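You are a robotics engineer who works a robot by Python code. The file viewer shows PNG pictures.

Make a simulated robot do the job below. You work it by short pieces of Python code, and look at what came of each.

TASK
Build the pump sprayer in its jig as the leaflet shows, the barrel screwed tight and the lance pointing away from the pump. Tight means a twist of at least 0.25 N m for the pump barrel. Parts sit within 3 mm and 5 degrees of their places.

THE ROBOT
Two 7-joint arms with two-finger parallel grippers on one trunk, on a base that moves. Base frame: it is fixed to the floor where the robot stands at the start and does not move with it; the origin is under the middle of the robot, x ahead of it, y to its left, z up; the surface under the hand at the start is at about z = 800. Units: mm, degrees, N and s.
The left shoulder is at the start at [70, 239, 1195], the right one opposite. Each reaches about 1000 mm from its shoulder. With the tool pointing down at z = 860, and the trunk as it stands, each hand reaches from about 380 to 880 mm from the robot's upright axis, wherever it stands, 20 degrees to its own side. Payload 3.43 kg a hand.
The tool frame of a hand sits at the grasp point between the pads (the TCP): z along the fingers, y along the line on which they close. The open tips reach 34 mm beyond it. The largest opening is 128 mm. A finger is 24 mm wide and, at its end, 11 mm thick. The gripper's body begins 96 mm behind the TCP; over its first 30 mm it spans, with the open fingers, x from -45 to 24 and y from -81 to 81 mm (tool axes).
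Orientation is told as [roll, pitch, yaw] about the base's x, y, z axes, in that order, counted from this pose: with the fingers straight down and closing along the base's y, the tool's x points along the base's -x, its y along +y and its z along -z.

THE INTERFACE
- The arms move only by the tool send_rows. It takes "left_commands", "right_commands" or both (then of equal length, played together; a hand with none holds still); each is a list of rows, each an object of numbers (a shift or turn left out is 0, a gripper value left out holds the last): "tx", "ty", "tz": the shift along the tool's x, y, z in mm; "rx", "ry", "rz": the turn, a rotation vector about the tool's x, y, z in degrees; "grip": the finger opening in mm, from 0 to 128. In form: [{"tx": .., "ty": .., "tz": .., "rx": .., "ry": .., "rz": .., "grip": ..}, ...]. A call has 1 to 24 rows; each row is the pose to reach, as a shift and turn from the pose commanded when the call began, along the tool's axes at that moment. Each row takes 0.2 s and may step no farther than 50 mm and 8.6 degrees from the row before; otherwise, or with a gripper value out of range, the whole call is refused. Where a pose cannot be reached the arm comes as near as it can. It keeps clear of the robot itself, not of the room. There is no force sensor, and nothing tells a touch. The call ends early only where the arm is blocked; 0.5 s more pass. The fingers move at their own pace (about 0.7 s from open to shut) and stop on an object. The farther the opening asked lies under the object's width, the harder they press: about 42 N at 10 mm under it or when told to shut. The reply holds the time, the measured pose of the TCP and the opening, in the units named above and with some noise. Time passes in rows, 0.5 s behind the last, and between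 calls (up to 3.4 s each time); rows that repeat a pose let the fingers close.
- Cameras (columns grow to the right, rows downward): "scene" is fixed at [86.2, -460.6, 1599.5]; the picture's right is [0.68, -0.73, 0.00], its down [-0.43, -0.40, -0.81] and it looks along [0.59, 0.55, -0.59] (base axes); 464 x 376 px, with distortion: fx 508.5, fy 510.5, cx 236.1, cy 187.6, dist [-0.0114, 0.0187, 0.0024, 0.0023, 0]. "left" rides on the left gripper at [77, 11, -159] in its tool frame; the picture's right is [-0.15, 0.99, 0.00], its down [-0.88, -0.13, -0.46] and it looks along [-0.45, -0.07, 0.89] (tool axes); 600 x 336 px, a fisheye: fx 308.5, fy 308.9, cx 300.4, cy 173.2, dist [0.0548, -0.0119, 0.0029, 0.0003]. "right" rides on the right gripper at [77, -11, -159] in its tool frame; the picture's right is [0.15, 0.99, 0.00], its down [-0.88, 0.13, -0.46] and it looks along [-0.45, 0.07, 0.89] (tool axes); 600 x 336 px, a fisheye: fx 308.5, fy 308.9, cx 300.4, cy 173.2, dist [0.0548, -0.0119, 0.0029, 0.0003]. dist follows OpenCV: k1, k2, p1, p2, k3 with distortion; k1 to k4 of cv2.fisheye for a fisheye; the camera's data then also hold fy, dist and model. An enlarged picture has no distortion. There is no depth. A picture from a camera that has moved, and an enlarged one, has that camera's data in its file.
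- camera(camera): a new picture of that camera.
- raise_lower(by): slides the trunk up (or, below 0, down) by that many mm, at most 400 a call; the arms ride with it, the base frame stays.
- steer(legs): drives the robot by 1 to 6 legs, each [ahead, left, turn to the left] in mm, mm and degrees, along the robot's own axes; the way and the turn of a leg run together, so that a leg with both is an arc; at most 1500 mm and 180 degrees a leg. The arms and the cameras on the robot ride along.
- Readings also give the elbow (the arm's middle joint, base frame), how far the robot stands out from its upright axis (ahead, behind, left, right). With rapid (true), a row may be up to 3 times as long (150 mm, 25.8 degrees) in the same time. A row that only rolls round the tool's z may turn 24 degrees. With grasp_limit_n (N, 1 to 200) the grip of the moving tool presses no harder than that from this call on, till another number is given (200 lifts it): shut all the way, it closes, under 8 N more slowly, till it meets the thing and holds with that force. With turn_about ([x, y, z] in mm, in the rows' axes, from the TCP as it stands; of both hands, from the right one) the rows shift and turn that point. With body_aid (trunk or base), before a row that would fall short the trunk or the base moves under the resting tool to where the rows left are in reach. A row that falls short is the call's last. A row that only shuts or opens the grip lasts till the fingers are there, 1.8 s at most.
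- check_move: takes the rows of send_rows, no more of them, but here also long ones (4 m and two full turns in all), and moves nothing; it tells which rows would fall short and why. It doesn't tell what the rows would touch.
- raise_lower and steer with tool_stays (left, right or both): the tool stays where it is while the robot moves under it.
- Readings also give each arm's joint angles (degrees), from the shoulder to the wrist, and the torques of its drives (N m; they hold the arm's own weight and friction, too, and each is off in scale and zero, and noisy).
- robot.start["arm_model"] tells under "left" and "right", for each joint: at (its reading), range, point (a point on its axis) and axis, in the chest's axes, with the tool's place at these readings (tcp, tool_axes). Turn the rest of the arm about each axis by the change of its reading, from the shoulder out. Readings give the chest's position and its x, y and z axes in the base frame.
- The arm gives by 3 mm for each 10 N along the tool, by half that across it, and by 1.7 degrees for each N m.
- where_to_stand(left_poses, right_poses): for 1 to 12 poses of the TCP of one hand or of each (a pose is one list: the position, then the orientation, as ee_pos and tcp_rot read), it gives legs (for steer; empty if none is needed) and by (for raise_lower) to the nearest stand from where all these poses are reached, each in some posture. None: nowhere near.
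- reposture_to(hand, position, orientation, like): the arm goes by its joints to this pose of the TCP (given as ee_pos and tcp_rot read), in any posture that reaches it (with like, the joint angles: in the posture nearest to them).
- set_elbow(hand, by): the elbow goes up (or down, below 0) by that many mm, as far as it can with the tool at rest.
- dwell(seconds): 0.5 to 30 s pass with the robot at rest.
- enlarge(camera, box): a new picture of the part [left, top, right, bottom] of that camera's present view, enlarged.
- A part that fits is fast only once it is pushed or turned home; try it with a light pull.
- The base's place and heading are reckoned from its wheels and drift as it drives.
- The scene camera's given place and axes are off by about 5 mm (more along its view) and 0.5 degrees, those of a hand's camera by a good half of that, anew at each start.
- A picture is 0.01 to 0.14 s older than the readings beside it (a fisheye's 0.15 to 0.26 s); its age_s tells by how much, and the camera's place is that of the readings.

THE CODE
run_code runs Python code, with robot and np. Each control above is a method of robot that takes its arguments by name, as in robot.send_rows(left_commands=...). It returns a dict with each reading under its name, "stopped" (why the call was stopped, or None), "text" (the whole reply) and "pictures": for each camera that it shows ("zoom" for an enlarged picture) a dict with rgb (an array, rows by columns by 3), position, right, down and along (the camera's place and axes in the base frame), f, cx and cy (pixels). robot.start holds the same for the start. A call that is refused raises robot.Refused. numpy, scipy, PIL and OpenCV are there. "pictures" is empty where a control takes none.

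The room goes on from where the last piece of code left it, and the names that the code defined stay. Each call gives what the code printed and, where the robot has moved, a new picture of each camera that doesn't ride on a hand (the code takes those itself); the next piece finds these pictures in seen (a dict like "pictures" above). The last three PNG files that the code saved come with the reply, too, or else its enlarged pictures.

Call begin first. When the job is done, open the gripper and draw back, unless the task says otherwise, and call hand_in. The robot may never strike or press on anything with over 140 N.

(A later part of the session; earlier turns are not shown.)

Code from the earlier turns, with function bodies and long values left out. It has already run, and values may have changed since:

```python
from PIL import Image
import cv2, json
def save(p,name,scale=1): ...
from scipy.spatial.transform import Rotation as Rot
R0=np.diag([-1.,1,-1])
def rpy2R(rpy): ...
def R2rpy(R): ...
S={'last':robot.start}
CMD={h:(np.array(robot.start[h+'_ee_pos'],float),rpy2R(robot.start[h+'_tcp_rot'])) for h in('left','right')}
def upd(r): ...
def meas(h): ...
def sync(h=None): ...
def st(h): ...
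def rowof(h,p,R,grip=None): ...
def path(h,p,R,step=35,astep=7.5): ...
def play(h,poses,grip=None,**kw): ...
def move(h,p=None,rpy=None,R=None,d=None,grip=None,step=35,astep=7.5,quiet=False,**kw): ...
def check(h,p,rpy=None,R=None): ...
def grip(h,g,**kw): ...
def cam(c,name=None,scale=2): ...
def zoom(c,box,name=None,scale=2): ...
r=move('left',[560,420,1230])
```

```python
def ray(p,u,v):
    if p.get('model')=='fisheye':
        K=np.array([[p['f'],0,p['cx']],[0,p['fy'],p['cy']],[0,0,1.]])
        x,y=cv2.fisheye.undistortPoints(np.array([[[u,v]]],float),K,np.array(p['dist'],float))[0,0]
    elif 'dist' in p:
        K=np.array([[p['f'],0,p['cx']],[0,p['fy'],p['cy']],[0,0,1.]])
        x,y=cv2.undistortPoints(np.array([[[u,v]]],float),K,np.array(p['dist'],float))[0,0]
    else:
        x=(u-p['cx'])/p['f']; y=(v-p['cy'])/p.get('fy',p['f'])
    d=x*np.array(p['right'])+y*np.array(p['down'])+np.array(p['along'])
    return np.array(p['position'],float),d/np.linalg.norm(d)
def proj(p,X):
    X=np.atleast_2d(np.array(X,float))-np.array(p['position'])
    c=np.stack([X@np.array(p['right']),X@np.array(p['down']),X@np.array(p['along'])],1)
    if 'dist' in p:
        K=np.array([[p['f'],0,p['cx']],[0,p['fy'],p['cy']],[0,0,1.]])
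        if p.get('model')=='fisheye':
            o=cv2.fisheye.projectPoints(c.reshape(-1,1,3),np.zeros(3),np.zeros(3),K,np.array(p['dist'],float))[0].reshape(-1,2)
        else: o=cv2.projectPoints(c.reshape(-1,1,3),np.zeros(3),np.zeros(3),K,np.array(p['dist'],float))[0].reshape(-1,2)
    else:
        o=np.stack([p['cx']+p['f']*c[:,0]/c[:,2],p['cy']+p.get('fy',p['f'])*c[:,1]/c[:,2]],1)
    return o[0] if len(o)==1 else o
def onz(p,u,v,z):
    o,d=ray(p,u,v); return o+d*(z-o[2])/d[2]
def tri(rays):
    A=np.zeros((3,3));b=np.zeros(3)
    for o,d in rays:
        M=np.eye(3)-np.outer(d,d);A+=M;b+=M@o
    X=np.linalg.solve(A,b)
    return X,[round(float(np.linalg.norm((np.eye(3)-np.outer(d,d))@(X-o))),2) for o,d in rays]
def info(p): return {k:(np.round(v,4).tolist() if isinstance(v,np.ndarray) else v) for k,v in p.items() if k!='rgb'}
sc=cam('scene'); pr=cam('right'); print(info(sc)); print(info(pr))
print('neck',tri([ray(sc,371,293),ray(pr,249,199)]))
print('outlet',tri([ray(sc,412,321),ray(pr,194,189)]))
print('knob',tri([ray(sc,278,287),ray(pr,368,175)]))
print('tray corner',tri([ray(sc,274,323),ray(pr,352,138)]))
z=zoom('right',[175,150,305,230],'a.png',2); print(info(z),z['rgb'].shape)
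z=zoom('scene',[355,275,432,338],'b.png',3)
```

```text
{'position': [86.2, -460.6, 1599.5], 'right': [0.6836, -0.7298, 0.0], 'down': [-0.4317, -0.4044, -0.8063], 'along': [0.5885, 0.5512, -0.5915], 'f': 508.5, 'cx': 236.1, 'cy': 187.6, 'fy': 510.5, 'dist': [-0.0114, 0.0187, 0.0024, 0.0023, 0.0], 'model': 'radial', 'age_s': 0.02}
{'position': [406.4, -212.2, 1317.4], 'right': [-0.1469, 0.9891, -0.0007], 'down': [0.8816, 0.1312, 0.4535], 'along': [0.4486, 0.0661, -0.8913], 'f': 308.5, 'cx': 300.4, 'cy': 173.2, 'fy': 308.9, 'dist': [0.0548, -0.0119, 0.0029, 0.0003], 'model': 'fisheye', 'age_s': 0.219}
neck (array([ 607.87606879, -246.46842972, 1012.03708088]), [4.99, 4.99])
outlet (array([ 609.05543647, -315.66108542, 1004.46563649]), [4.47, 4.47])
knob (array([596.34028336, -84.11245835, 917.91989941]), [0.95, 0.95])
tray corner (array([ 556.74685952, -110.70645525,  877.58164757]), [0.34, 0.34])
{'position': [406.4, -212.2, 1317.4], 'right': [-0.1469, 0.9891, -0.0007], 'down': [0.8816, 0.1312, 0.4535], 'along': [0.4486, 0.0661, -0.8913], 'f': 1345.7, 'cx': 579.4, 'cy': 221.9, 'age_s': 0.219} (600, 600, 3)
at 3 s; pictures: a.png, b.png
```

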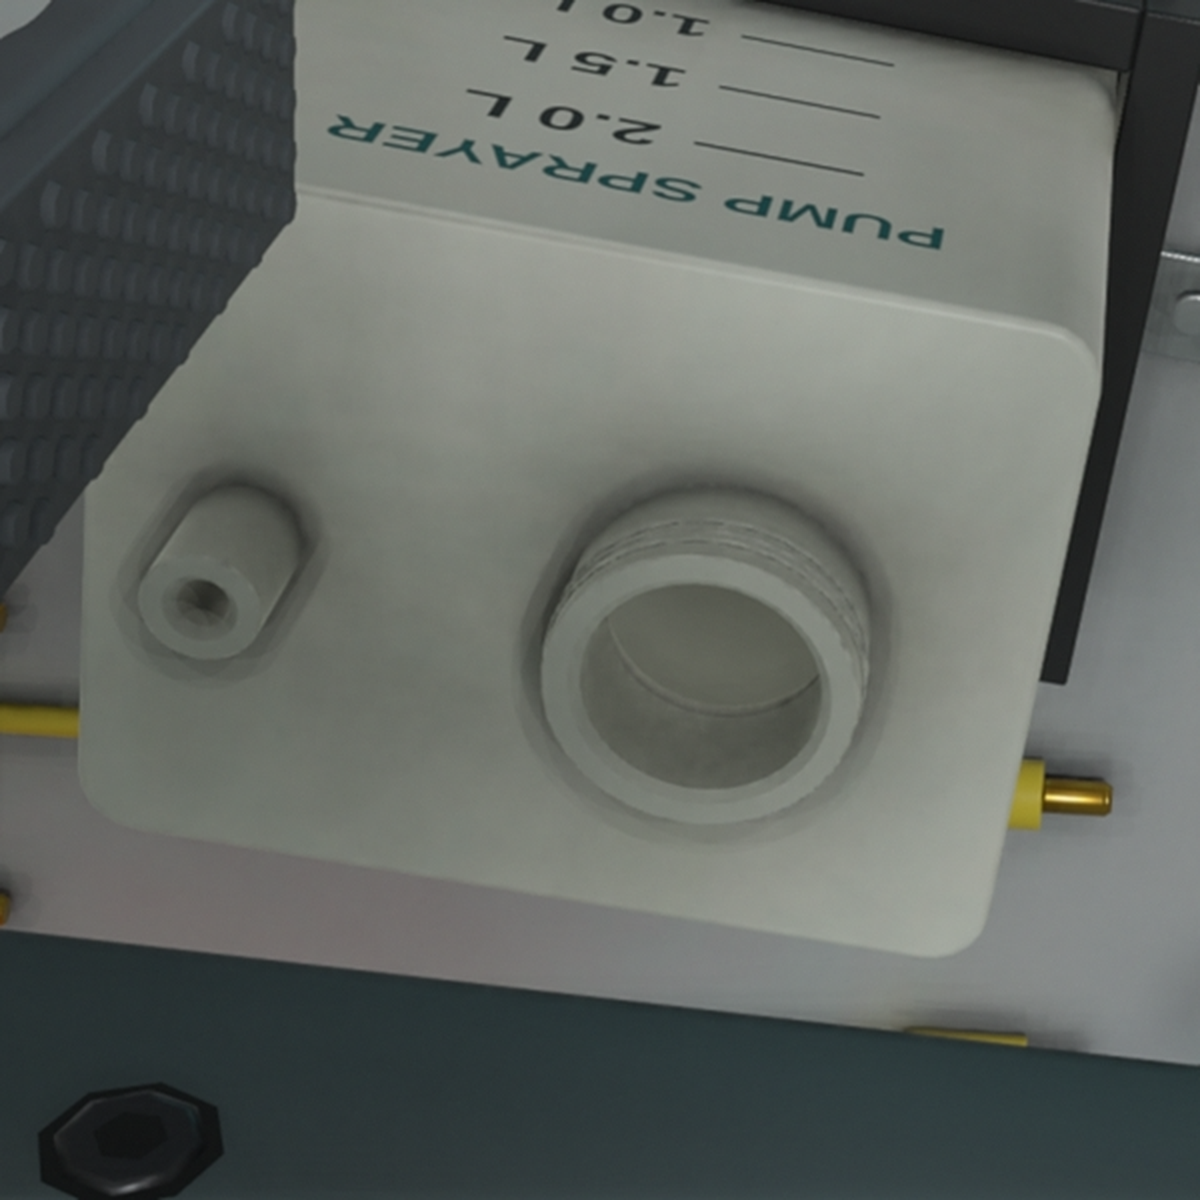

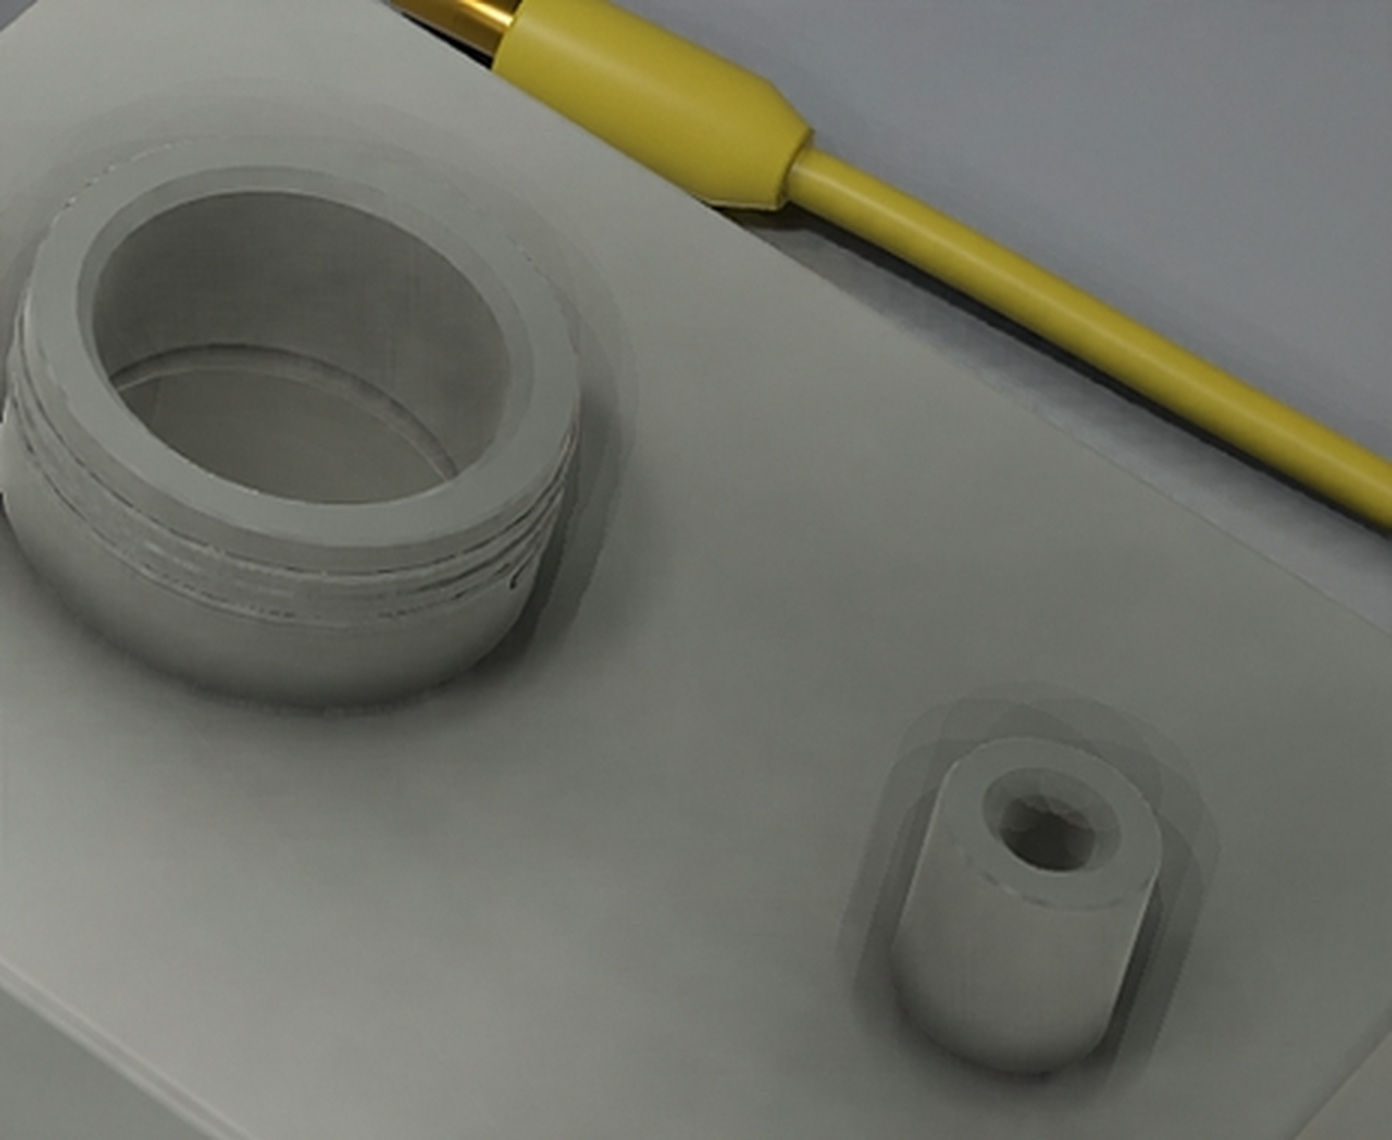

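```python
import time
t=time.time()
r=robot.camera(camera='right'); print(r.keys(), r['text'], time.time()-t)
for i in range(5):
    t=time.time()
    r=upd(robot.dwell(seconds=0.5)); p=cam('right')
    print(r['time_s'],r['right_ee_pos'],r['right_tcp_rot'],r['right_joint angles'],r['right_joint torques'],r['chest position'],p['position'],p['along'],round(time.time()-t,2))
print(r['text'])
```

```text
dict_keys(['stopped', 'text', 'taken', 'pictures']) taken 1.9352920055389404
3.3 [483.5, -199.0, 1158.2] [0.0, 0.1, 0.0] [95.4, 40.3, -62.1, 118.2, -70.2, 115.1, -96.7] [23.99, 0.97, 4.81, -0.4, 0.24, 0.36, 0.27] [3.9, 0.7, 1196.7] [ 406.5 -212.2 1317.3] [ 0.4486  0.066  -0.8914] 2.39
3.8 [483.5, -199.0, 1158.2] [0.0, 0.1, 0.0] [95.4, 40.3, -62.1, 118.2, -70.2, 115.1, -96.7] [24.06, 1.12, 5.37, -0.39, 0.17, 0.32, 0.2] [3.9, 0.7, 1196.7] [ 406.5 -212.2 1317.3] [ 0.4486  0.066  -0.8914] 2.44
4.3 [483.5, -199.0, 1158.2] [0.0, 0.1, 0.0] [95.4, 40.3, -62.1, 118.2, -70.2, 115.1, -96.7] [23.79, 0.86, 5.64, -0.09, 0.15, 0.35, 0.28] [3.9, 0.7, 1196.7] [ 406.5 -212.2 1317.3] [ 0.4486  0.066  -0.8914] 2.21
4.8 [483.5, -199.0, 1158.2] [0.0, 0.1, 0.0] [95.4, 40.3, -62.1, 118.2, -70.2, 115.1, -96.7] [23.54, 0.66, 5.03, -1.05, 0.26, 0.37, 0.21] [3.9, 0.7, 1196.7] [ 406.5 -212.2 1317.3] [ 0.4486  0.066  -0.8914] 2.43
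5.3 [483.5, -199.0, 1158.2] [0.0, 0.1, 0.0] [95.4, 40.3, -62.1, 118.2, -70.2, 115.1, -96.7] [23.39, 0.28, 4.68, -1.15, 0.24, 0.21, 0.27] [3.9, 0.7, 1196.7] [ 406.5 -212.2 1317.3] [ 0.4486  0.066  -0.8914] 2.37
time_s: 5.3
left_ee_pos: [559.2, 418.6, 1228.3]
left_tcp_rot: [0.0, 0.0, 0.2]
left_finger_gap: 128.0
left_joint angles: [125.1, 57.2, -98.7, 92.0, -69.9, 110.0, -143.0]
left_joint torques: [20.59, -11.42, 9.85, -2.0, -0.18, -0.02, -0.04]
left_elbow: [288.6, 583.2, 1339.3]
right_ee_pos: [483.5, -199.0, 1158.2]
right_tcp_rot: [0.0, 0.1, 0.0]
right_finger_gap: 127.9
right_joint angles: [95.4, 40.3, -62.1, 118.2, -70.2, 115.1, -96.7]
right_joint torques: [23.39, 0.28, 4.68, -1.15, 0.24, 0.21, 0.27]
right_elbow: [412.6, -495.0, 1243.3]
trunk travel left (down, up): [-675.0, 265.0]
robot x, y, heading: [2.1, -3.0, -0.2]
stands out: [615.0, 299.0, 659.0, 576.0]
chest position: [3.9, 0.7, 1196.7]
chest axes: [[1.0, 0.0, -0.0038], [0.0, 1.0, -0.0007], [0.0038, 0.0007, 1.0]]
at 5 s; pictures: scene
```

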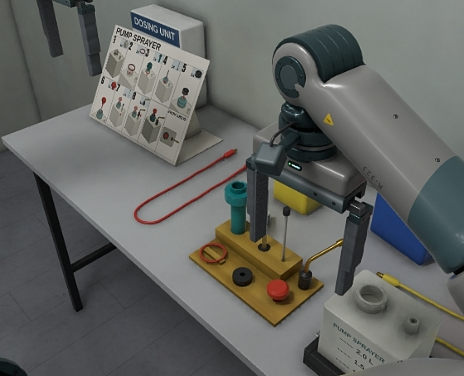

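```python
sync('right')
r=move('right',[600,-280,1160],rpy=[0,0,0]); print([l for l in r['text'].split('\n') if 'allow' in l])
p=cam('right','a.png'); 
V=[]
def zoom_at(c,X,half=50,name=None,scale=2,p=None):
    # p: current wide picture of this camera (pose only matters)
    if p is None: p=cam(c)
    u,v=proj(p,X); H,W=p['rgb'].shape[:2]
    hh=half*(376/464 if c=='scene' else 1)
    l=np.clip(u-half,0,W-2*half); t=np.clip(v-hh,0,H-2*hh)
    z=zoom(c,[l,t,l+2*half,t+2*hh],name,scale)
    if c!='scene':
        z['tcp']=meas(c); z['hand']=c; z['q']=S['last'][c+'_joint angles']
    return z
z=zoom_at('right',[620,-280,990],70,'b.png',p=p); V.append(z); print(info(z))
```

```text
right t 7.7 pos [597.9, -282.3, 1160.7] rot [0.0, 0.1, 0.0] gap 127.9 | cmd [ 600. -280. 1160.] [0. 0. 0.] | q [110.7, 45.7, -89.1, 96.5, -73.6, 103.7, -127.2] tq [26.4, -1.07, 6.71, 0.29, 0.27, 0.42, 0.32] stopped None
["right joints allow a turn about the tool's z of: [310.0, -40.0]"]
{'position': [521.2, -295.2, 1319.2], 'right': [-0.147, 0.9891, -0.0008], 'down': [0.881, 0.1314, 0.4546], 'along': [0.4497, 0.0662, -0.8908], 'f': 1241.2, 'cx': 297.1, 'cy': 537.4, 'age_s': 0.209, 'tcp': (array([ 597.9, -282.3, 1160.7]), array([[-0.99999848,  0.        , -0.00174533],
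       [ 0.        ,  1.        ,  0.        ],
       [ 0.00174533,  0.        , -0.99999848]])), 'hand': 'right', 'q': [110.7, 45.7, -89.1, 96.5, -73.6, 103.7, -127.2]}
at 8 s; pictures: scene, a.png, b.png
```

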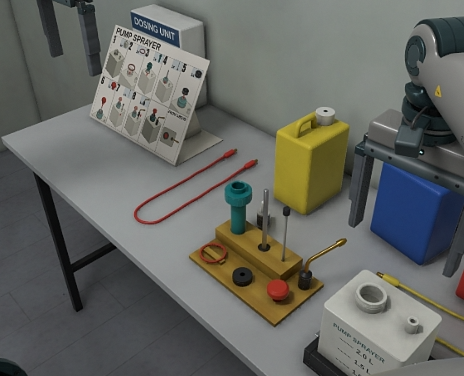

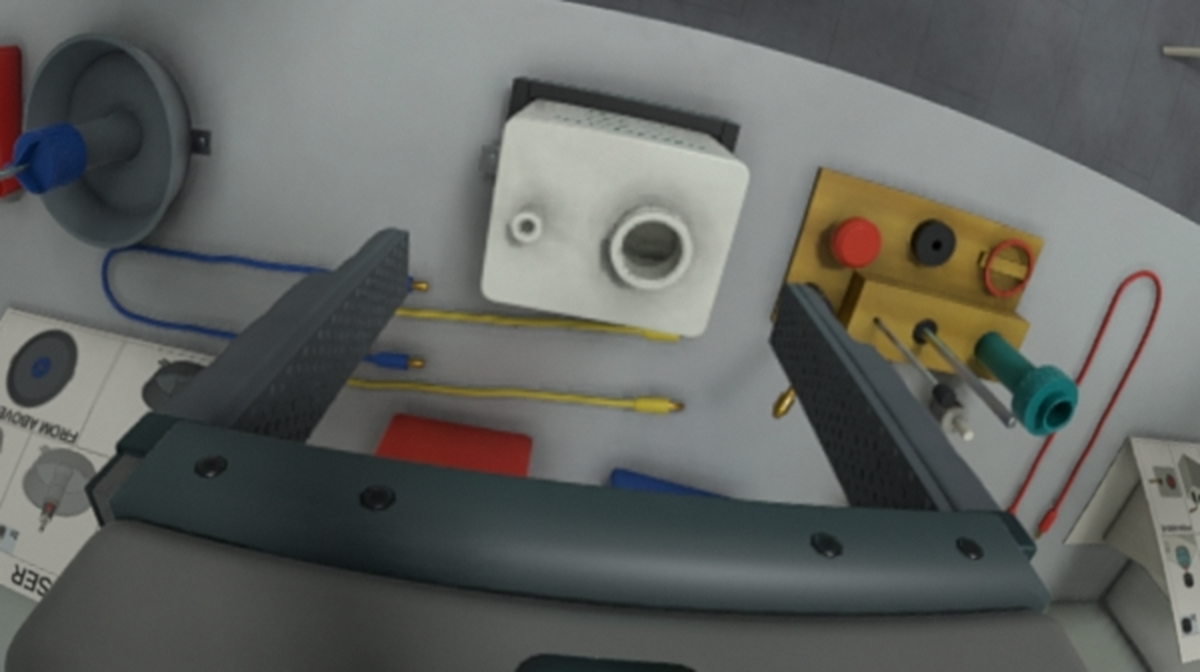

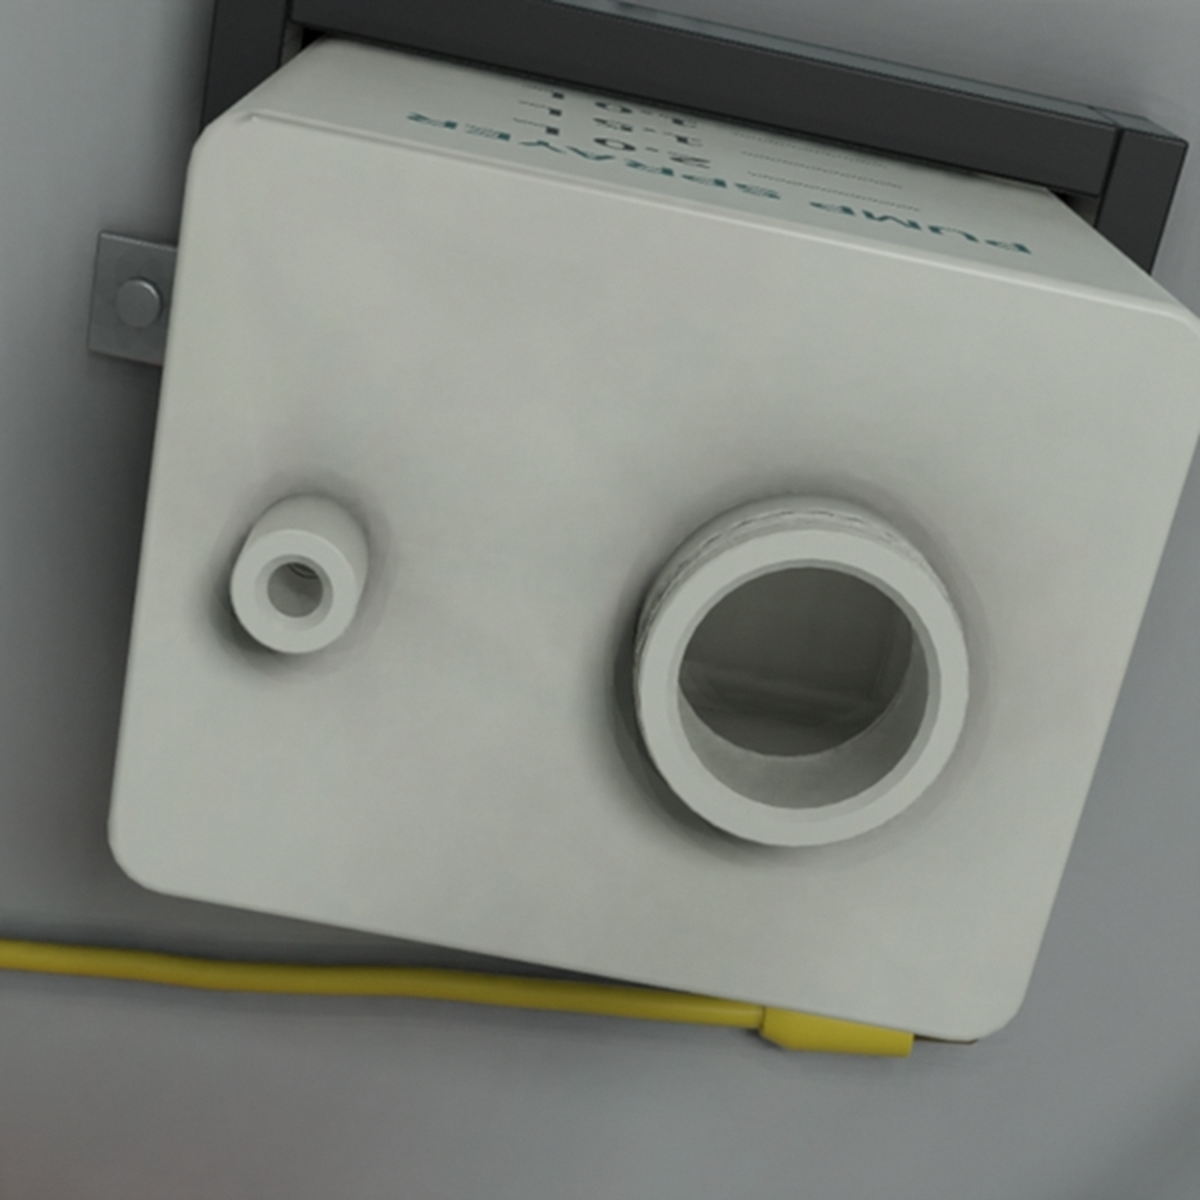

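```python
def montage(ps,name,cols=3,size=450):
    ims=[cv2.resize(np.asarray(p['rgb'] if isinstance(p,dict) else p).astype(np.uint8),(size,int(size*(p['rgb'] if isinstance(p,dict) else p).shape[0]/(p['rgb'] if isinstance(p,dict) else p).shape[1])),interpolation=cv2.INTER_CUBIC) for p in ps]
    h=max(i.shape[0] for i in ims); rows=(len(ims)+cols-1)//cols
    M=np.zeros((rows*h,cols*size,3),np.uint8)
    for k,i in enumerate(ims): M[(k//cols)*h:(k//cols)*h+i.shape[0],(k%cols)*size:(k%cols+1)*size]=i
    Image.fromarray(M).save(name)
zf=z
Xn,e=tri([ray(V[0],402,343),ray(pr,249,199)]); print(Xn,e)
Xo,e=tri([ray(V[0],150,294),ray(pr,194,189)]); print(Xo,e)
T=(Xn+Xo)/2
for pos,yaw in [([600,-290,1160],-45),([600,-290,1160],-90),([600,-290,1160],-135),([600,-290,1160],-180)]:
    r=move('right',pos,rpy=[0,0,yaw]); 
    if S['stop']: break
    upd(robot.dwell(seconds=0.5))
    V.append(zoom_at('right',T,65))
montage(V,'a.png')
```

```text
[ 629.78639474 -248.42738281  969.73245089] [0.2, 0.2]
[ 624.84035325 -323.02121386  972.49216264] [0.82, 0.82]
right t 9.7 pos [596.5, -292.0, 1160.8] rot [-0.1, 0.1, -44.9] gap 127.9 | cmd [ 600. -290. 1160.] [  0.   0. -45.] | q [113.1, 46.5, -92.8, 96.2, -72.5, 102.0, -83.9] tq [25.85, -2.52, 6.51, -0.4, 0.28, 0.31, 0.22] stopped None
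right t 12.0 pos [596.9, -291.7, 1160.4] rot [-0.2, -0.2, -90.0] gap 127.9 | cmd [ 600. -290. 1160.] [  0.   0. -90.] | q [116.5, 46.1, -97.9, 96.2, -70.7, 99.3, -39.6] tq [25.63, -4.09, 6.08, -1.31, 0.18, 0.49, 0.26] stopped None
right t 14.5 pos [596.9, -290.6, 1161.5] rot [-0.1, 0.0, -134.9] gap 127.9 | cmd [ 600. -290. 1160.] [   0.    0. -135.] | q [119.4, 46.0, -102.1, 96.3, -69.0, 96.7, 4.3] tq [24.39, -4.38, 5.8, -1.48, 0.22, 0.49, 0.25] stopped None
right t 16.7 pos [599.2, -291.8, 1161.3] rot [0.2, -0.1, 179.9] gap 127.9 | cmd [ 600. -290. 1160.] [  0.   0. 180.] | q [122.5, 45.2, -107.2, 96.1, -67.2, 94.2, 48.4] tq [24.88, -3.75, 6.72, -1.58, 0.25, 0.33, 0.27] stopped None
at 17 s; pictures: scene, a.png
```

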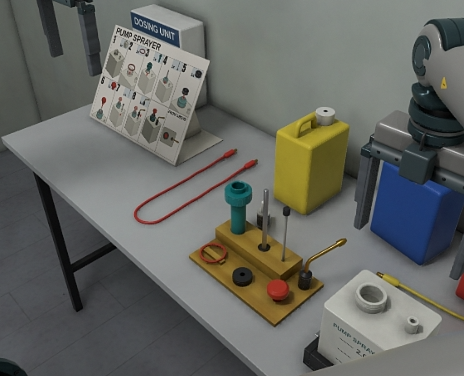

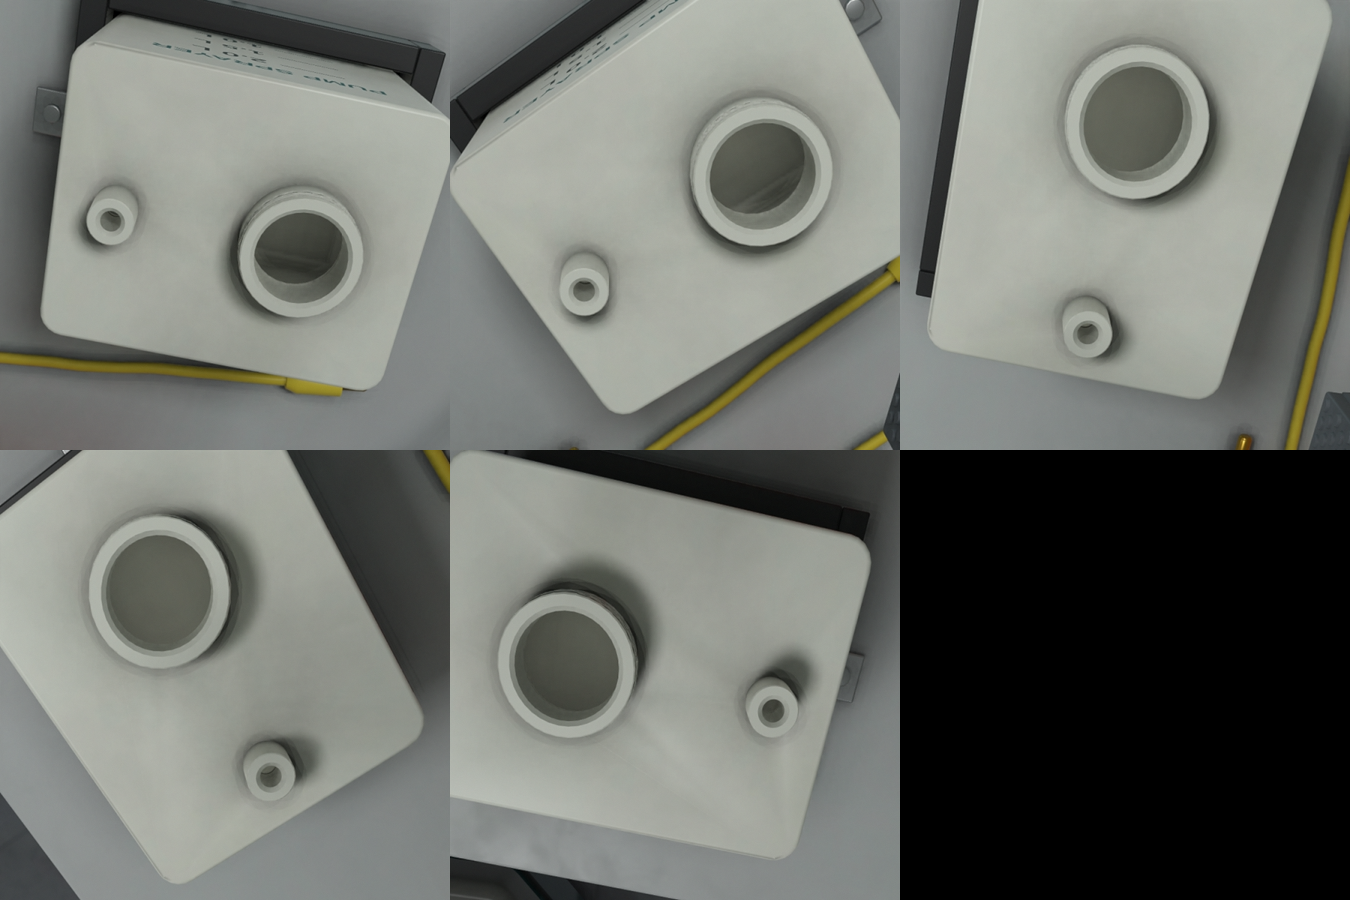

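```python
cmds=[([600,-280,1160],0),([600,-290,1160],-45),([600,-290,1160],-90),([600,-290,1160],-135),([600,-290,1160],-180)]
for v,(p_,y) in zip(V,cmds): v['cmd']=(np.array(p_,float),rpy2R([0,0,y]))
def shot(c,X,half,name=None,settle=True):
    if settle: upd(robot.dwell(seconds=0.5))
    z=zoom_at(c,X,half,name); z['cmd']=(CMD[c][0].copy(),CMD[c][1].copy()); return z
for pos,yaw in [([560,-285,1090],-180),([627,-240,1070],-90),([627,-300,1060],-90),([650,-285,1060],0),([700,-285,1080],0),([630,-285,1120],30)]:
    r=move('right',pos,rpy=[0,0,yaw]); 
    if S['stop']: break
    V.append(shot('right',T,80))
montage(V[5:],'a.png')
```

```text
right t 18.4 pos [557.9, -284.5, 1090.4] rot [0.2, -0.1, 180.0] gap 127.9 | cmd [ 560. -285. 1090.] [   0.    0. -180.] | q [119.4, 49.6, -109.5, 109.0, -71.6, 87.4, 55.8] tq [22.57, -3.68, 6.84, -1.62, 0.3, 0.25, 0.11] stopped None
right t 21.9 pos [625.3, -241.4, 1070.6] rot [-0.2, -0.3, -89.8] gap 127.9 | cmd [ 627. -240. 1070.] [  0.   0. -90.] | q [109.6, 40.8, -102.3, 96.6, -75.4, 89.3, -36.1] tq [27.77, -1.19, 6.31, -0.71, 0.29, 0.34, 0.14] stopped None
right t 23.5 pos [626.0, -301.0, 1059.7] rot [-0.1, -0.1, -89.8] gap 127.9 | cmd [ 627. -300. 1060.] [  0.   0. -90.] | q [108.7, 46.9, -102.4, 96.2, -77.4, 90.0, -42.2] tq [25.85, -0.92, 6.73, -0.07, 0.14, 0.44, 0.26] stopped None
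right t 27.0 pos [649.4, -287.6, 1060.4] rot [0.0, 0.2, 0.1] gap 127.9 | cmd [ 650. -285. 1060.] [-0.  0.  0.] | q [104.2, 43.8, -96.4, 91.3, -79.8, 93.2, -132.8] tq [27.21, -0.06, 7.32, -0.54, 0.17, 0.38, 0.2] stopped None
right t 28.5 pos [699.7, -286.4, 1080.7] rot [0.0, 0.3, 0.0] gap 127.9 | cmd [ 700. -285. 1080.] [-0.  0.  0.] | q [105.4, 37.8, -97.2, 77.9, -78.6, 94.8, -140.3] tq [30.35, -1.86, 6.91, -0.31, 0.2, 0.22, 0.2] stopped None
right t 30.4 pos [627.9, -288.0, 1121.4] rot [0.2, 0.0, 29.8] gap 127.9 | cmd [ 630. -285. 1120.] [ 0.  0. 30.] | q [108.5, 44.6, -92.8, 92.9, -76.3, 99.2, -160.8] tq [26.14, -2.36, 5.6, -1.36, 0.18, 0.56, 0.24] stopped None
at 31 s; pictures: scene, a.png
```

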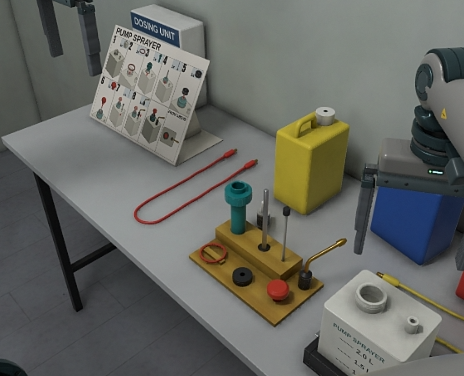

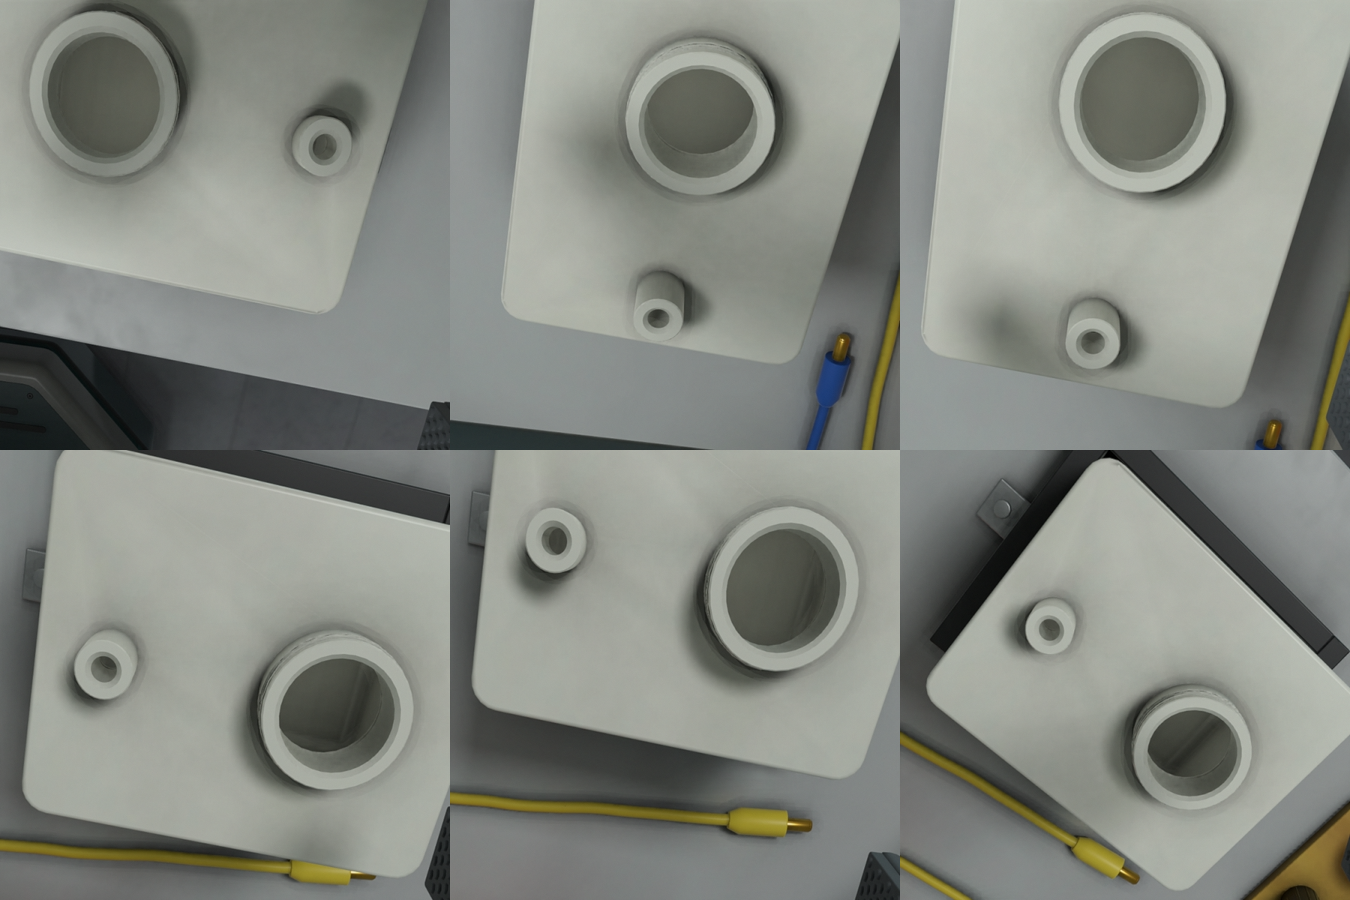

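```python
from scipy.ndimage import map_coordinates, gaussian_filter
from scipy.optimize import least_squares
def gray(p): return np.asarray(p['rgb'],float).mean(2)
def samp(img,p,P):
    uv=np.atleast_2d(proj(p,P.reshape(-1,3)))
    return map_coordinates(img,[uv[:,1],uv[:,0]],order=1,cval=np.nan).reshape(P.shape[:-1])
def rect(p,c,half=40,res=0.2):
    # top view: up=+x, left=+y
    g=np.arange(-half,half,res)+res/2
    X,Y=np.meshgrid(c[0]-g,c[1]-g,indexing='ij')
    P=np.stack([X,Y,np.full_like(X,c[2])],-1)
    uv=proj(p,P.reshape(-1,3)).reshape(len(g),len(g),2).astype(np.float32)
    return cv2.remap(np.asarray(p['rgb']).astype(np.uint8),uv[...,0],uv[...,1],cv2.INTER_CUBIC)
def fitcirc(p,c,rlo,rhi,sign=1,search=6,img=None,ang=None,sig=0.8):
    img=gaussian_filter(gray(p) if img is None else img,sig)
    th=np.linspace(0,2*np.pi,72,endpoint=False) if ang is None else np.radians(ang)
    U=np.stack([np.cos(th),np.sin(th),0*th],1); c=np.array(c,float)
    best=(-1e9,)
    gs=np.arange(-search,search+.01,0.4); rs=np.arange(rlo,rhi+.01,0.3)
    D=np.stack(np.meshgrid(gs,gs,[0],indexing='ij'),-1).reshape(-1,3)
    for r in rs:
        a=samp(img,p,c+D[:,None,:]+(r+0.4)*U[None]); b=samp(img,p,c+D[:,None,:]+(r-0.4)*U[None])
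        d=np.nan_to_num(sign*(a-b)); sc_=(np.sign(d)*np.sqrt(np.abs(d))).mean(1); i=sc_.argmax()
        if sc_[i]>best[0]: best=(sc_[i],c+D[i],r)
    _,c,r=best
    for it in range(2):
        t=np.arange(-0.8,0.81,0.05)
        prof=samp(img,p,c+(r+t)[None,:,None]*U[:,None,:]); g=np.nan_to_num(sign*np.gradient(prof,axis=1))
        w=np.clip(g-0.5*g.max(1,keepdims=True),0,None); ok=w.sum(1)>0
        tt=(w*t).sum(1)[ok]/w.sum(1)[ok]; pts=c+(r+tt)[:,None]*U[ok]
        s=least_squares(lambda x:np.hypot(pts[:,0]-x[0],pts[:,1]-x[1])-x[2],[c[0],c[1],r],loss='soft_l1',f_scale=0.05)
        c=np.array([s.x[0],s.x[1],c[2]]); r=s.x[2]
    return c,r,float(np.median(np.abs(s.fun)))
obs=[]
for i,v in enumerate(V):
    c1,r1,e1=fitcirc(v,[629,-249,970],16.5,18.5)
    c2,r2,e2=fitcirc(v,[625,-323,970],3,4.4)
    print(i,np.round(c1,2),round(r1,2),round(e1,2),np.round(c2,2),round(r2,2),round(e2,2), np.round(v['tcp'][0]-v['cmd'][0],1))
    obs.append((proj(v,c1),proj(v,c2),r1))
montage([rect(v,[627,-280,970],60,0.3) for v in V],'a.png',4,340)
```

```text
0 [ 630.47 -248.54  970.  ] 18.37 0.01 [ 626.44 -323.44  970.  ] 4.0 0.01 [-2.1 -2.3  0.7]
1 [ 628.92 -248.26  970.  ] 18.28 0.01 [ 624.92 -322.81  970.  ] 3.97 0.02 [-3.6 -1.9  0.9]
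2 [ 627.24 -246.88  970.  ] 18.24 0.01 [ 623.41 -321.28  970.  ] 3.95 0.02 [-3.7 -0.4  0. ]
3 [ 629.27 -247.21  970.  ] 18.22 0.02 [ 625.33 -321.59  970.  ] 3.97 0.02 [-2.7 -0.8  1.4]
4 [ 629.62 -246.46  970.  ] 18.31 0.01 [ 625.71 -321.19  970.  ] 3.99 0.01 [-0.8 -1.7  1.4]
5 [ 630.42 -245.81  970.  ] 18.28 0.01 [ 626.39 -320.36  970.  ] 4.0 0.01 [-2.1  0.3  0.3]
6 [ 629.46 -248.35  970.  ] 18.35 0.01 [ 625.31 -323.15  970.  ] 4.0 0.03 [-1.6 -1.5  0.6]
7 [ 626.76 -246.44  970.  ] 18.33 0.01 [ 622.66 -321.14  970.  ] 3.99 0.01 [-1.5 -1.2 -0.5]
8 [ 629.69 -248.52  970.  ] 18.38 0.01 [ 625.71 -323.46  970.  ] 4.01 0.01 [-0.5 -2.8  0.4]
9 [ 628.71 -248.95  970.  ] 18.31 0.01 [ 624.71 -323.6   970.  ] 3.99 0.01 [-1.8 -1.1  1.4]
10 [ 631.32 -248.09  970.  ] 18.23 0.02 [ 627.23 -322.49  970.  ] 3.98 0.02 [-2.3 -2.9  1.5]
at 31 s; pictures: a.png
```

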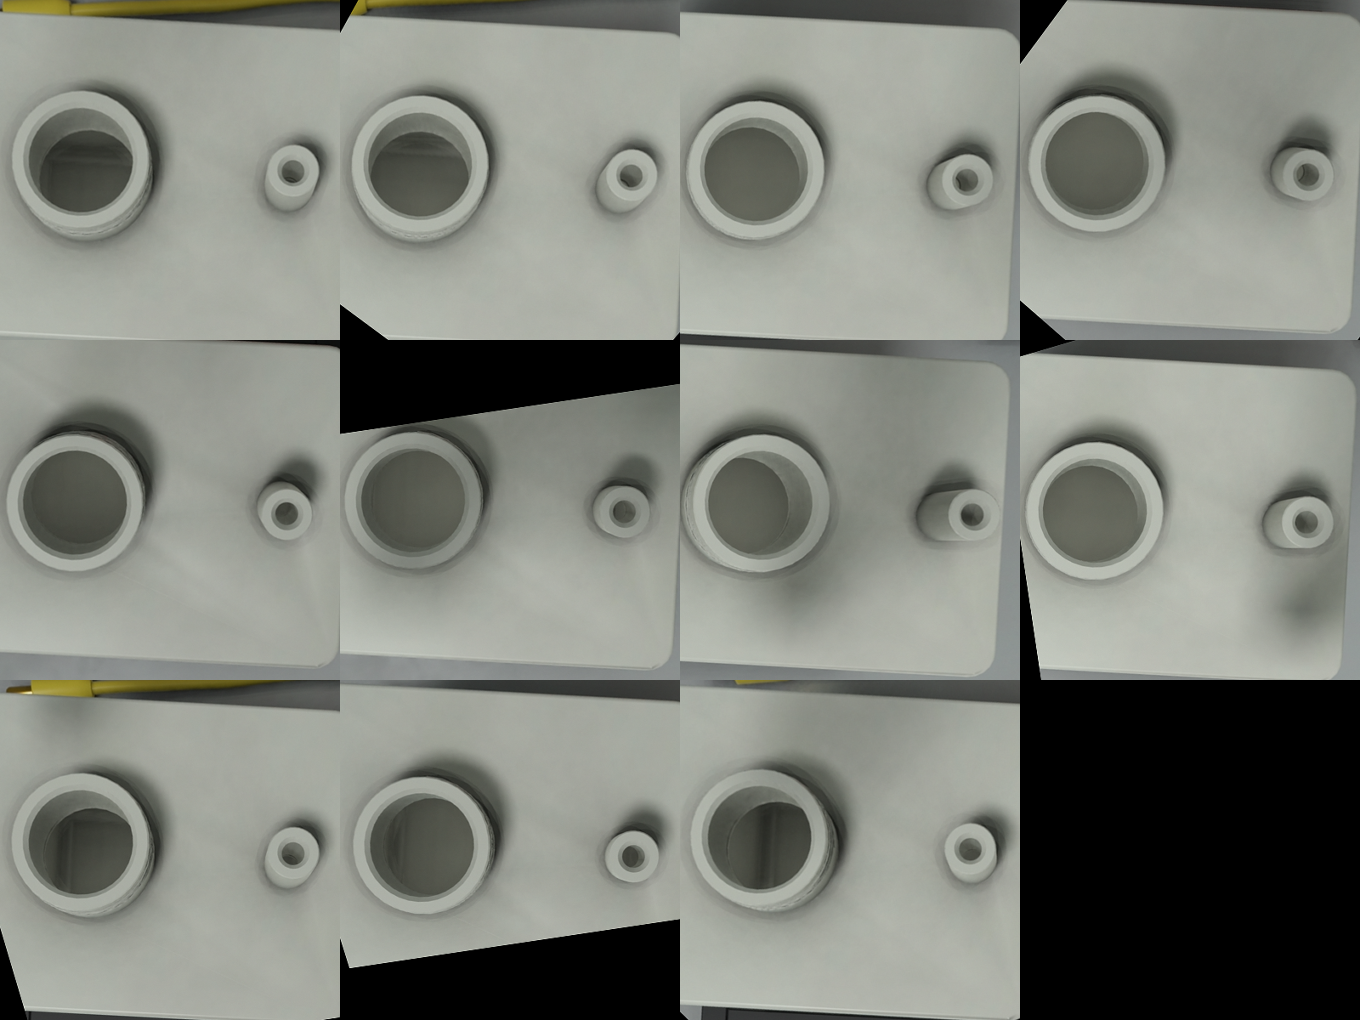

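```python
def camR(p): 
    M=np.stack([p['right'],p['down'],p['along']],1); u,_,vt=np.linalg.svd(M); return u@vt
for v in V[:4]:
    t,R=v['tcp']; print(np.round(R.T@(v['position']-t),2), np.round(Rot.from_matrix(R.T@camR(v)).as_rotvec(degrees=True),2))
MT={'right':np.mean([v['tcp'][1].T@(v['position']-v['tcp'][0]) for v in V],0)}
MR={'right':Rot.from_matrix(np.array([v['tcp'][1].T@camR(v) for v in V])).mean().as_matrix()}
def withpose(v,t,R,dm=np.zeros(6),h='right'):
    q=dict(v); C=R@Rot.from_rotvec(np.radians(dm[3:])).as_matrix()@MR[h]
    q['position']=t+R@(MT[h]+dm[:3]); q['right'],q['down'],q['along']=C[:,0],C[:,1],C[:,2]; return q
def toolpose(v,h='right'):
    R=camR(v)@MR[h].T; return v['position']-R@MT[h],R
def run(mode):
    def res(x):
        o=[]
        for v,ob in zip(V,obs):
            if mode=='meas': t,R=toolpose(v)
            elif mode=='cmd': t,R=v['cmd']
            elif mode=='mp': t,R=toolpose(v)[0],v['cmd'][1]
            elif mode=='mr': t,R=v['cmd'][0],toolpose(v)[1]
            q=withpose(v,t,R,x[:6])
            for X,uv in ((x[6:9],ob[0]),(x[9:12],ob[1])):
                o+=list((proj(q,X)-uv)/v['f']*np.linalg.norm(X-q['position']))
        o+=list(x[:3]/3*0.5)+list(x[3:6]/0.3*0.5)
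        return np.array(o)
    s=least_squares(res,np.r_[np.zeros(6),629,-248,970,625,-322,970])
    print(mode,np.round(s.x,2),'rms',np.sqrt(np.mean(s.fun[:-6]**2)).round(2)); print(np.round(s.fun[:-6].reshape(-1,4)[:,:2].T,1))
    return s
for m in('meas','cmd','mp','mr'): run(m)
```

```text
[  76.98  -12.9  -158.37] [-22.32 -19.33  79.89]
[  75.32  -10.4  -158.15] [-22.21 -19.24  79.97]
[  75.94  -10.04 -157.82] [-22.28 -19.35  79.93]
[  76.59   -8.55 -157.37] [-22.31 -19.13  79.98]
meas [-1.8300e+00  2.4700e+00 -2.4000e-01  1.2000e-01  2.1000e-01  2.4000e-01
  6.2970e+02 -2.4781e+02  9.7380e+02  6.2551e+02 -3.2149e+02  9.7358e+02] rms 0.62
[[ 0.   0.1  1.3 -1.  -0.6 -0.3 -1.1  1.2 -0.1 -0.1  0.4]
 [-0.2  0.2  0.8 -0.4 -0.1  0.1 -0.4  1.  -0.2  0.  -0.8]]
cmd [-2.3200e+00  2.4300e+00 -0.0000e+00  2.1000e-01  4.1000e-01  3.7000e-01
  6.3131e+02 -2.4526e+02  9.7374e+02  6.2684e+02 -3.1856e+02  9.7375e+02] rms 0.48
[[-0.9  0.  -0.3 -0.3  0.7 -0.8  0.  -0.1 -0.3  0.9  0.6]
 [-0.  -0.4  0.3 -0.4  0.1 -0.6  0.1  0.5 -0.2  0.7 -0.3]]
mp [-2.3800e+00  2.7300e+00 -0.0000e+00  1.6000e-01  3.5000e-01  2.5000e-01
  6.3006e+02 -2.4760e+02  9.7274e+02  6.2578e+02 -3.2147e+02  9.7225e+02] rms 0.62
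[[ 0.1 -0.   0.8 -1.3  0.  -0.1 -1.1  1.1 -0.2 -0.   0.4]
 [ 0.  -0.3  1.2 -1.   0.  -0.  -0.4  1.1 -0.4  0.1 -0.2]]
mr [-1.7700e+00  2.1500e+00 -1.8000e-01  1.7000e-01  2.8000e-01  3.7000e-01
  6.3095e+02 -2.4546e+02  9.7474e+02  6.2657e+02 -3.1859e+02  9.7500e+02] rms 0.46
[[-1.   0.1  0.2  0.1  0.1 -1.  -0.  -0.  -0.3  0.9  0.6]
 [-0.3  0.1 -0.   0.2  0.1 -0.4  0.1  0.4 -0.1  0.6 -0.9]]
at 31 s; pictures: none, as the robot has not moved
```

```python
print(MT)
DM={'right':np.array([-2.3,2.4,0,0.2,0.4,0.37])}
def cal(v):
    h=v['hand']; return withpose(v,*v['cmd'],DM[h],h)
sc=cam('scene')
for n,(u,v,z_) in dict(ring=(214,254,820),cap=(242,275,828),knob=(278,287,845),lance=(305,275,850),barrel=(238,186,950),rod=(264,246,845),tube=(284,259,845)).items(): print(n,np.round(onz(sc,u,v,z_)))
move('right',[630,-150,1130],rpy=[0,0,0])
move('right',[660,20,1120],rpy=[0,0,0])
W=[]
W.append(shot('right',[670,30,850],100,'a.png'))
p=cam('right','b.png')
```

```text
{'right': array([  76.73033665,  -10.67610007, -158.04757512])}
ring [649. 133. 820.]
cap [639.  40. 828.]
knob [652. -45. 845.]
lance [710. -67. 850.]
barrel [739. 146. 950.]
rod [723.  53. 845.]
tube [721.  -4. 845.]
right t 32.3 pos [629.0, -150.6, 1130.8] rot [-0.1, -0.1, 0.0] gap 127.9 | cmd [ 630. -150. 1130.] [0. 0. 0.] | q [110.5, 30.4, -94.8, 91.1, -72.5, 95.2, -119.2] tq [28.06, -0.19, 6.52, -1.15, 0.36, 0.24, 0.33] stopped None
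right t 33.9 pos [658.4, 22.1, 1122.1] rot [0.0, 0.0, 0.1] gap 127.9 | cmd [ 660.   20. 1120.] [-0.  0.  0.] | q [108.5, 8.1, -94.3, 72.1, -72.3, 93.9, -116.2] tq [31.32, 3.24, 5.36, -0.38, 0.14, 0.39, 0.31] stopped None
at 34 s; pictures: scene, a.png, b.png
```

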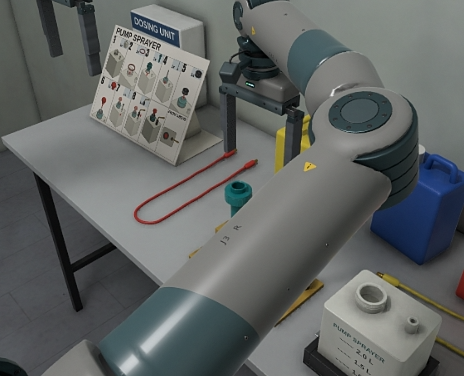

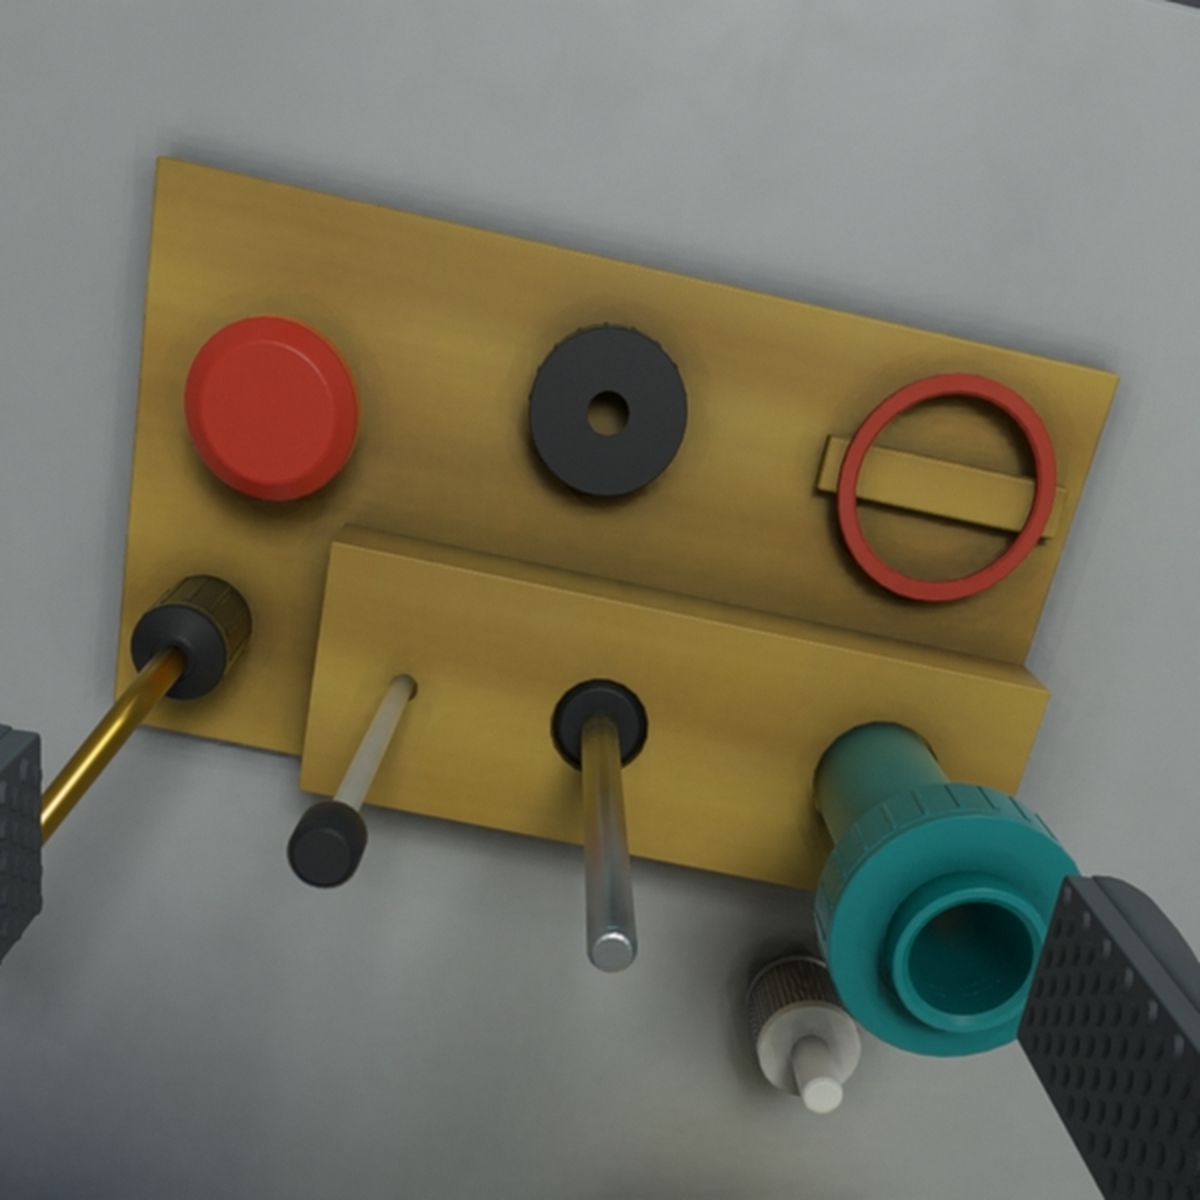

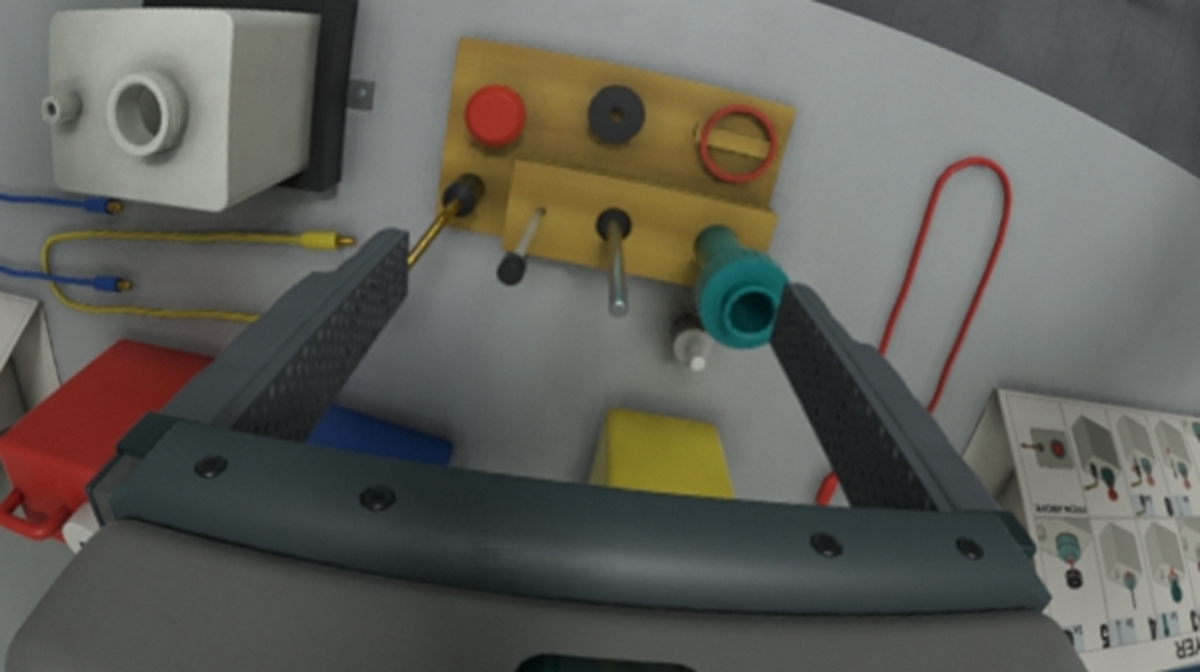

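```python
for pos,yaw in [([740,30,1120],0),([680,40,1120],-90),([680,-40,1120],-90),([640,30,1120],-170)]:
    r=move('right',pos,rpy=[0,0,yaw]); 
    if S['stop']: break
    W.append(shot('right',[690,35,860],105))
montage(W[1:],'a.png',2,700)
```

```text
right t 35.6 pos [738.5, 29.2, 1122.6] rot [0.1, 0.1, 0.1] gap 127.9 | cmd [ 740.   30. 1120.] [0. 0. 0.] | q [106.1, -1.9, -95.0, 44.3, -74.8, 97.4, -133.6] tq [34.73, 3.21, 4.19, -0.31, 0.21, 0.3, 0.4] stopped None
right t 39.9 pos [678.1, 38.6, 1120.0] rot [-0.1, -0.1, -90.1] gap 127.9 | cmd [ 680.   40. 1120.] [  0.   0. -90.] | q [112.0, 3.6, -102.7, 64.7, -65.7, 89.7, -31.4] tq [32.54, 3.93, 5.19, -2.32, 0.23, 0.16, 0.37] stopped None
right t 41.7 pos [675.9, -41.7, 1117.7] rot [0.0, -0.1, -90.0] gap 127.9 | cmd [ 680.  -40. 1120.] [  0.   0. -90.] | q [112.5, 13.8, -102.9, 73.9, -67.3, 89.4, -32.5] tq [32.12, 3.72, 5.24, -1.79, 0.31, 0.44, 0.25] stopped None
right t 45.0 pos [638.1, 28.8, 1122.4] rot [0.1, 0.3, -169.8] gap 127.9 | cmd [ 640.   30. 1120.] [   0.    0. -170.] | q [119.2, 6.5, -111.4, 76.9, -57.9, 81.1, 52.2] tq [30.35, 4.46, 5.9, -2.83, 0.29, 0.24, 0.35] stopped None
at 45 s; pictures: scene, a.png
```

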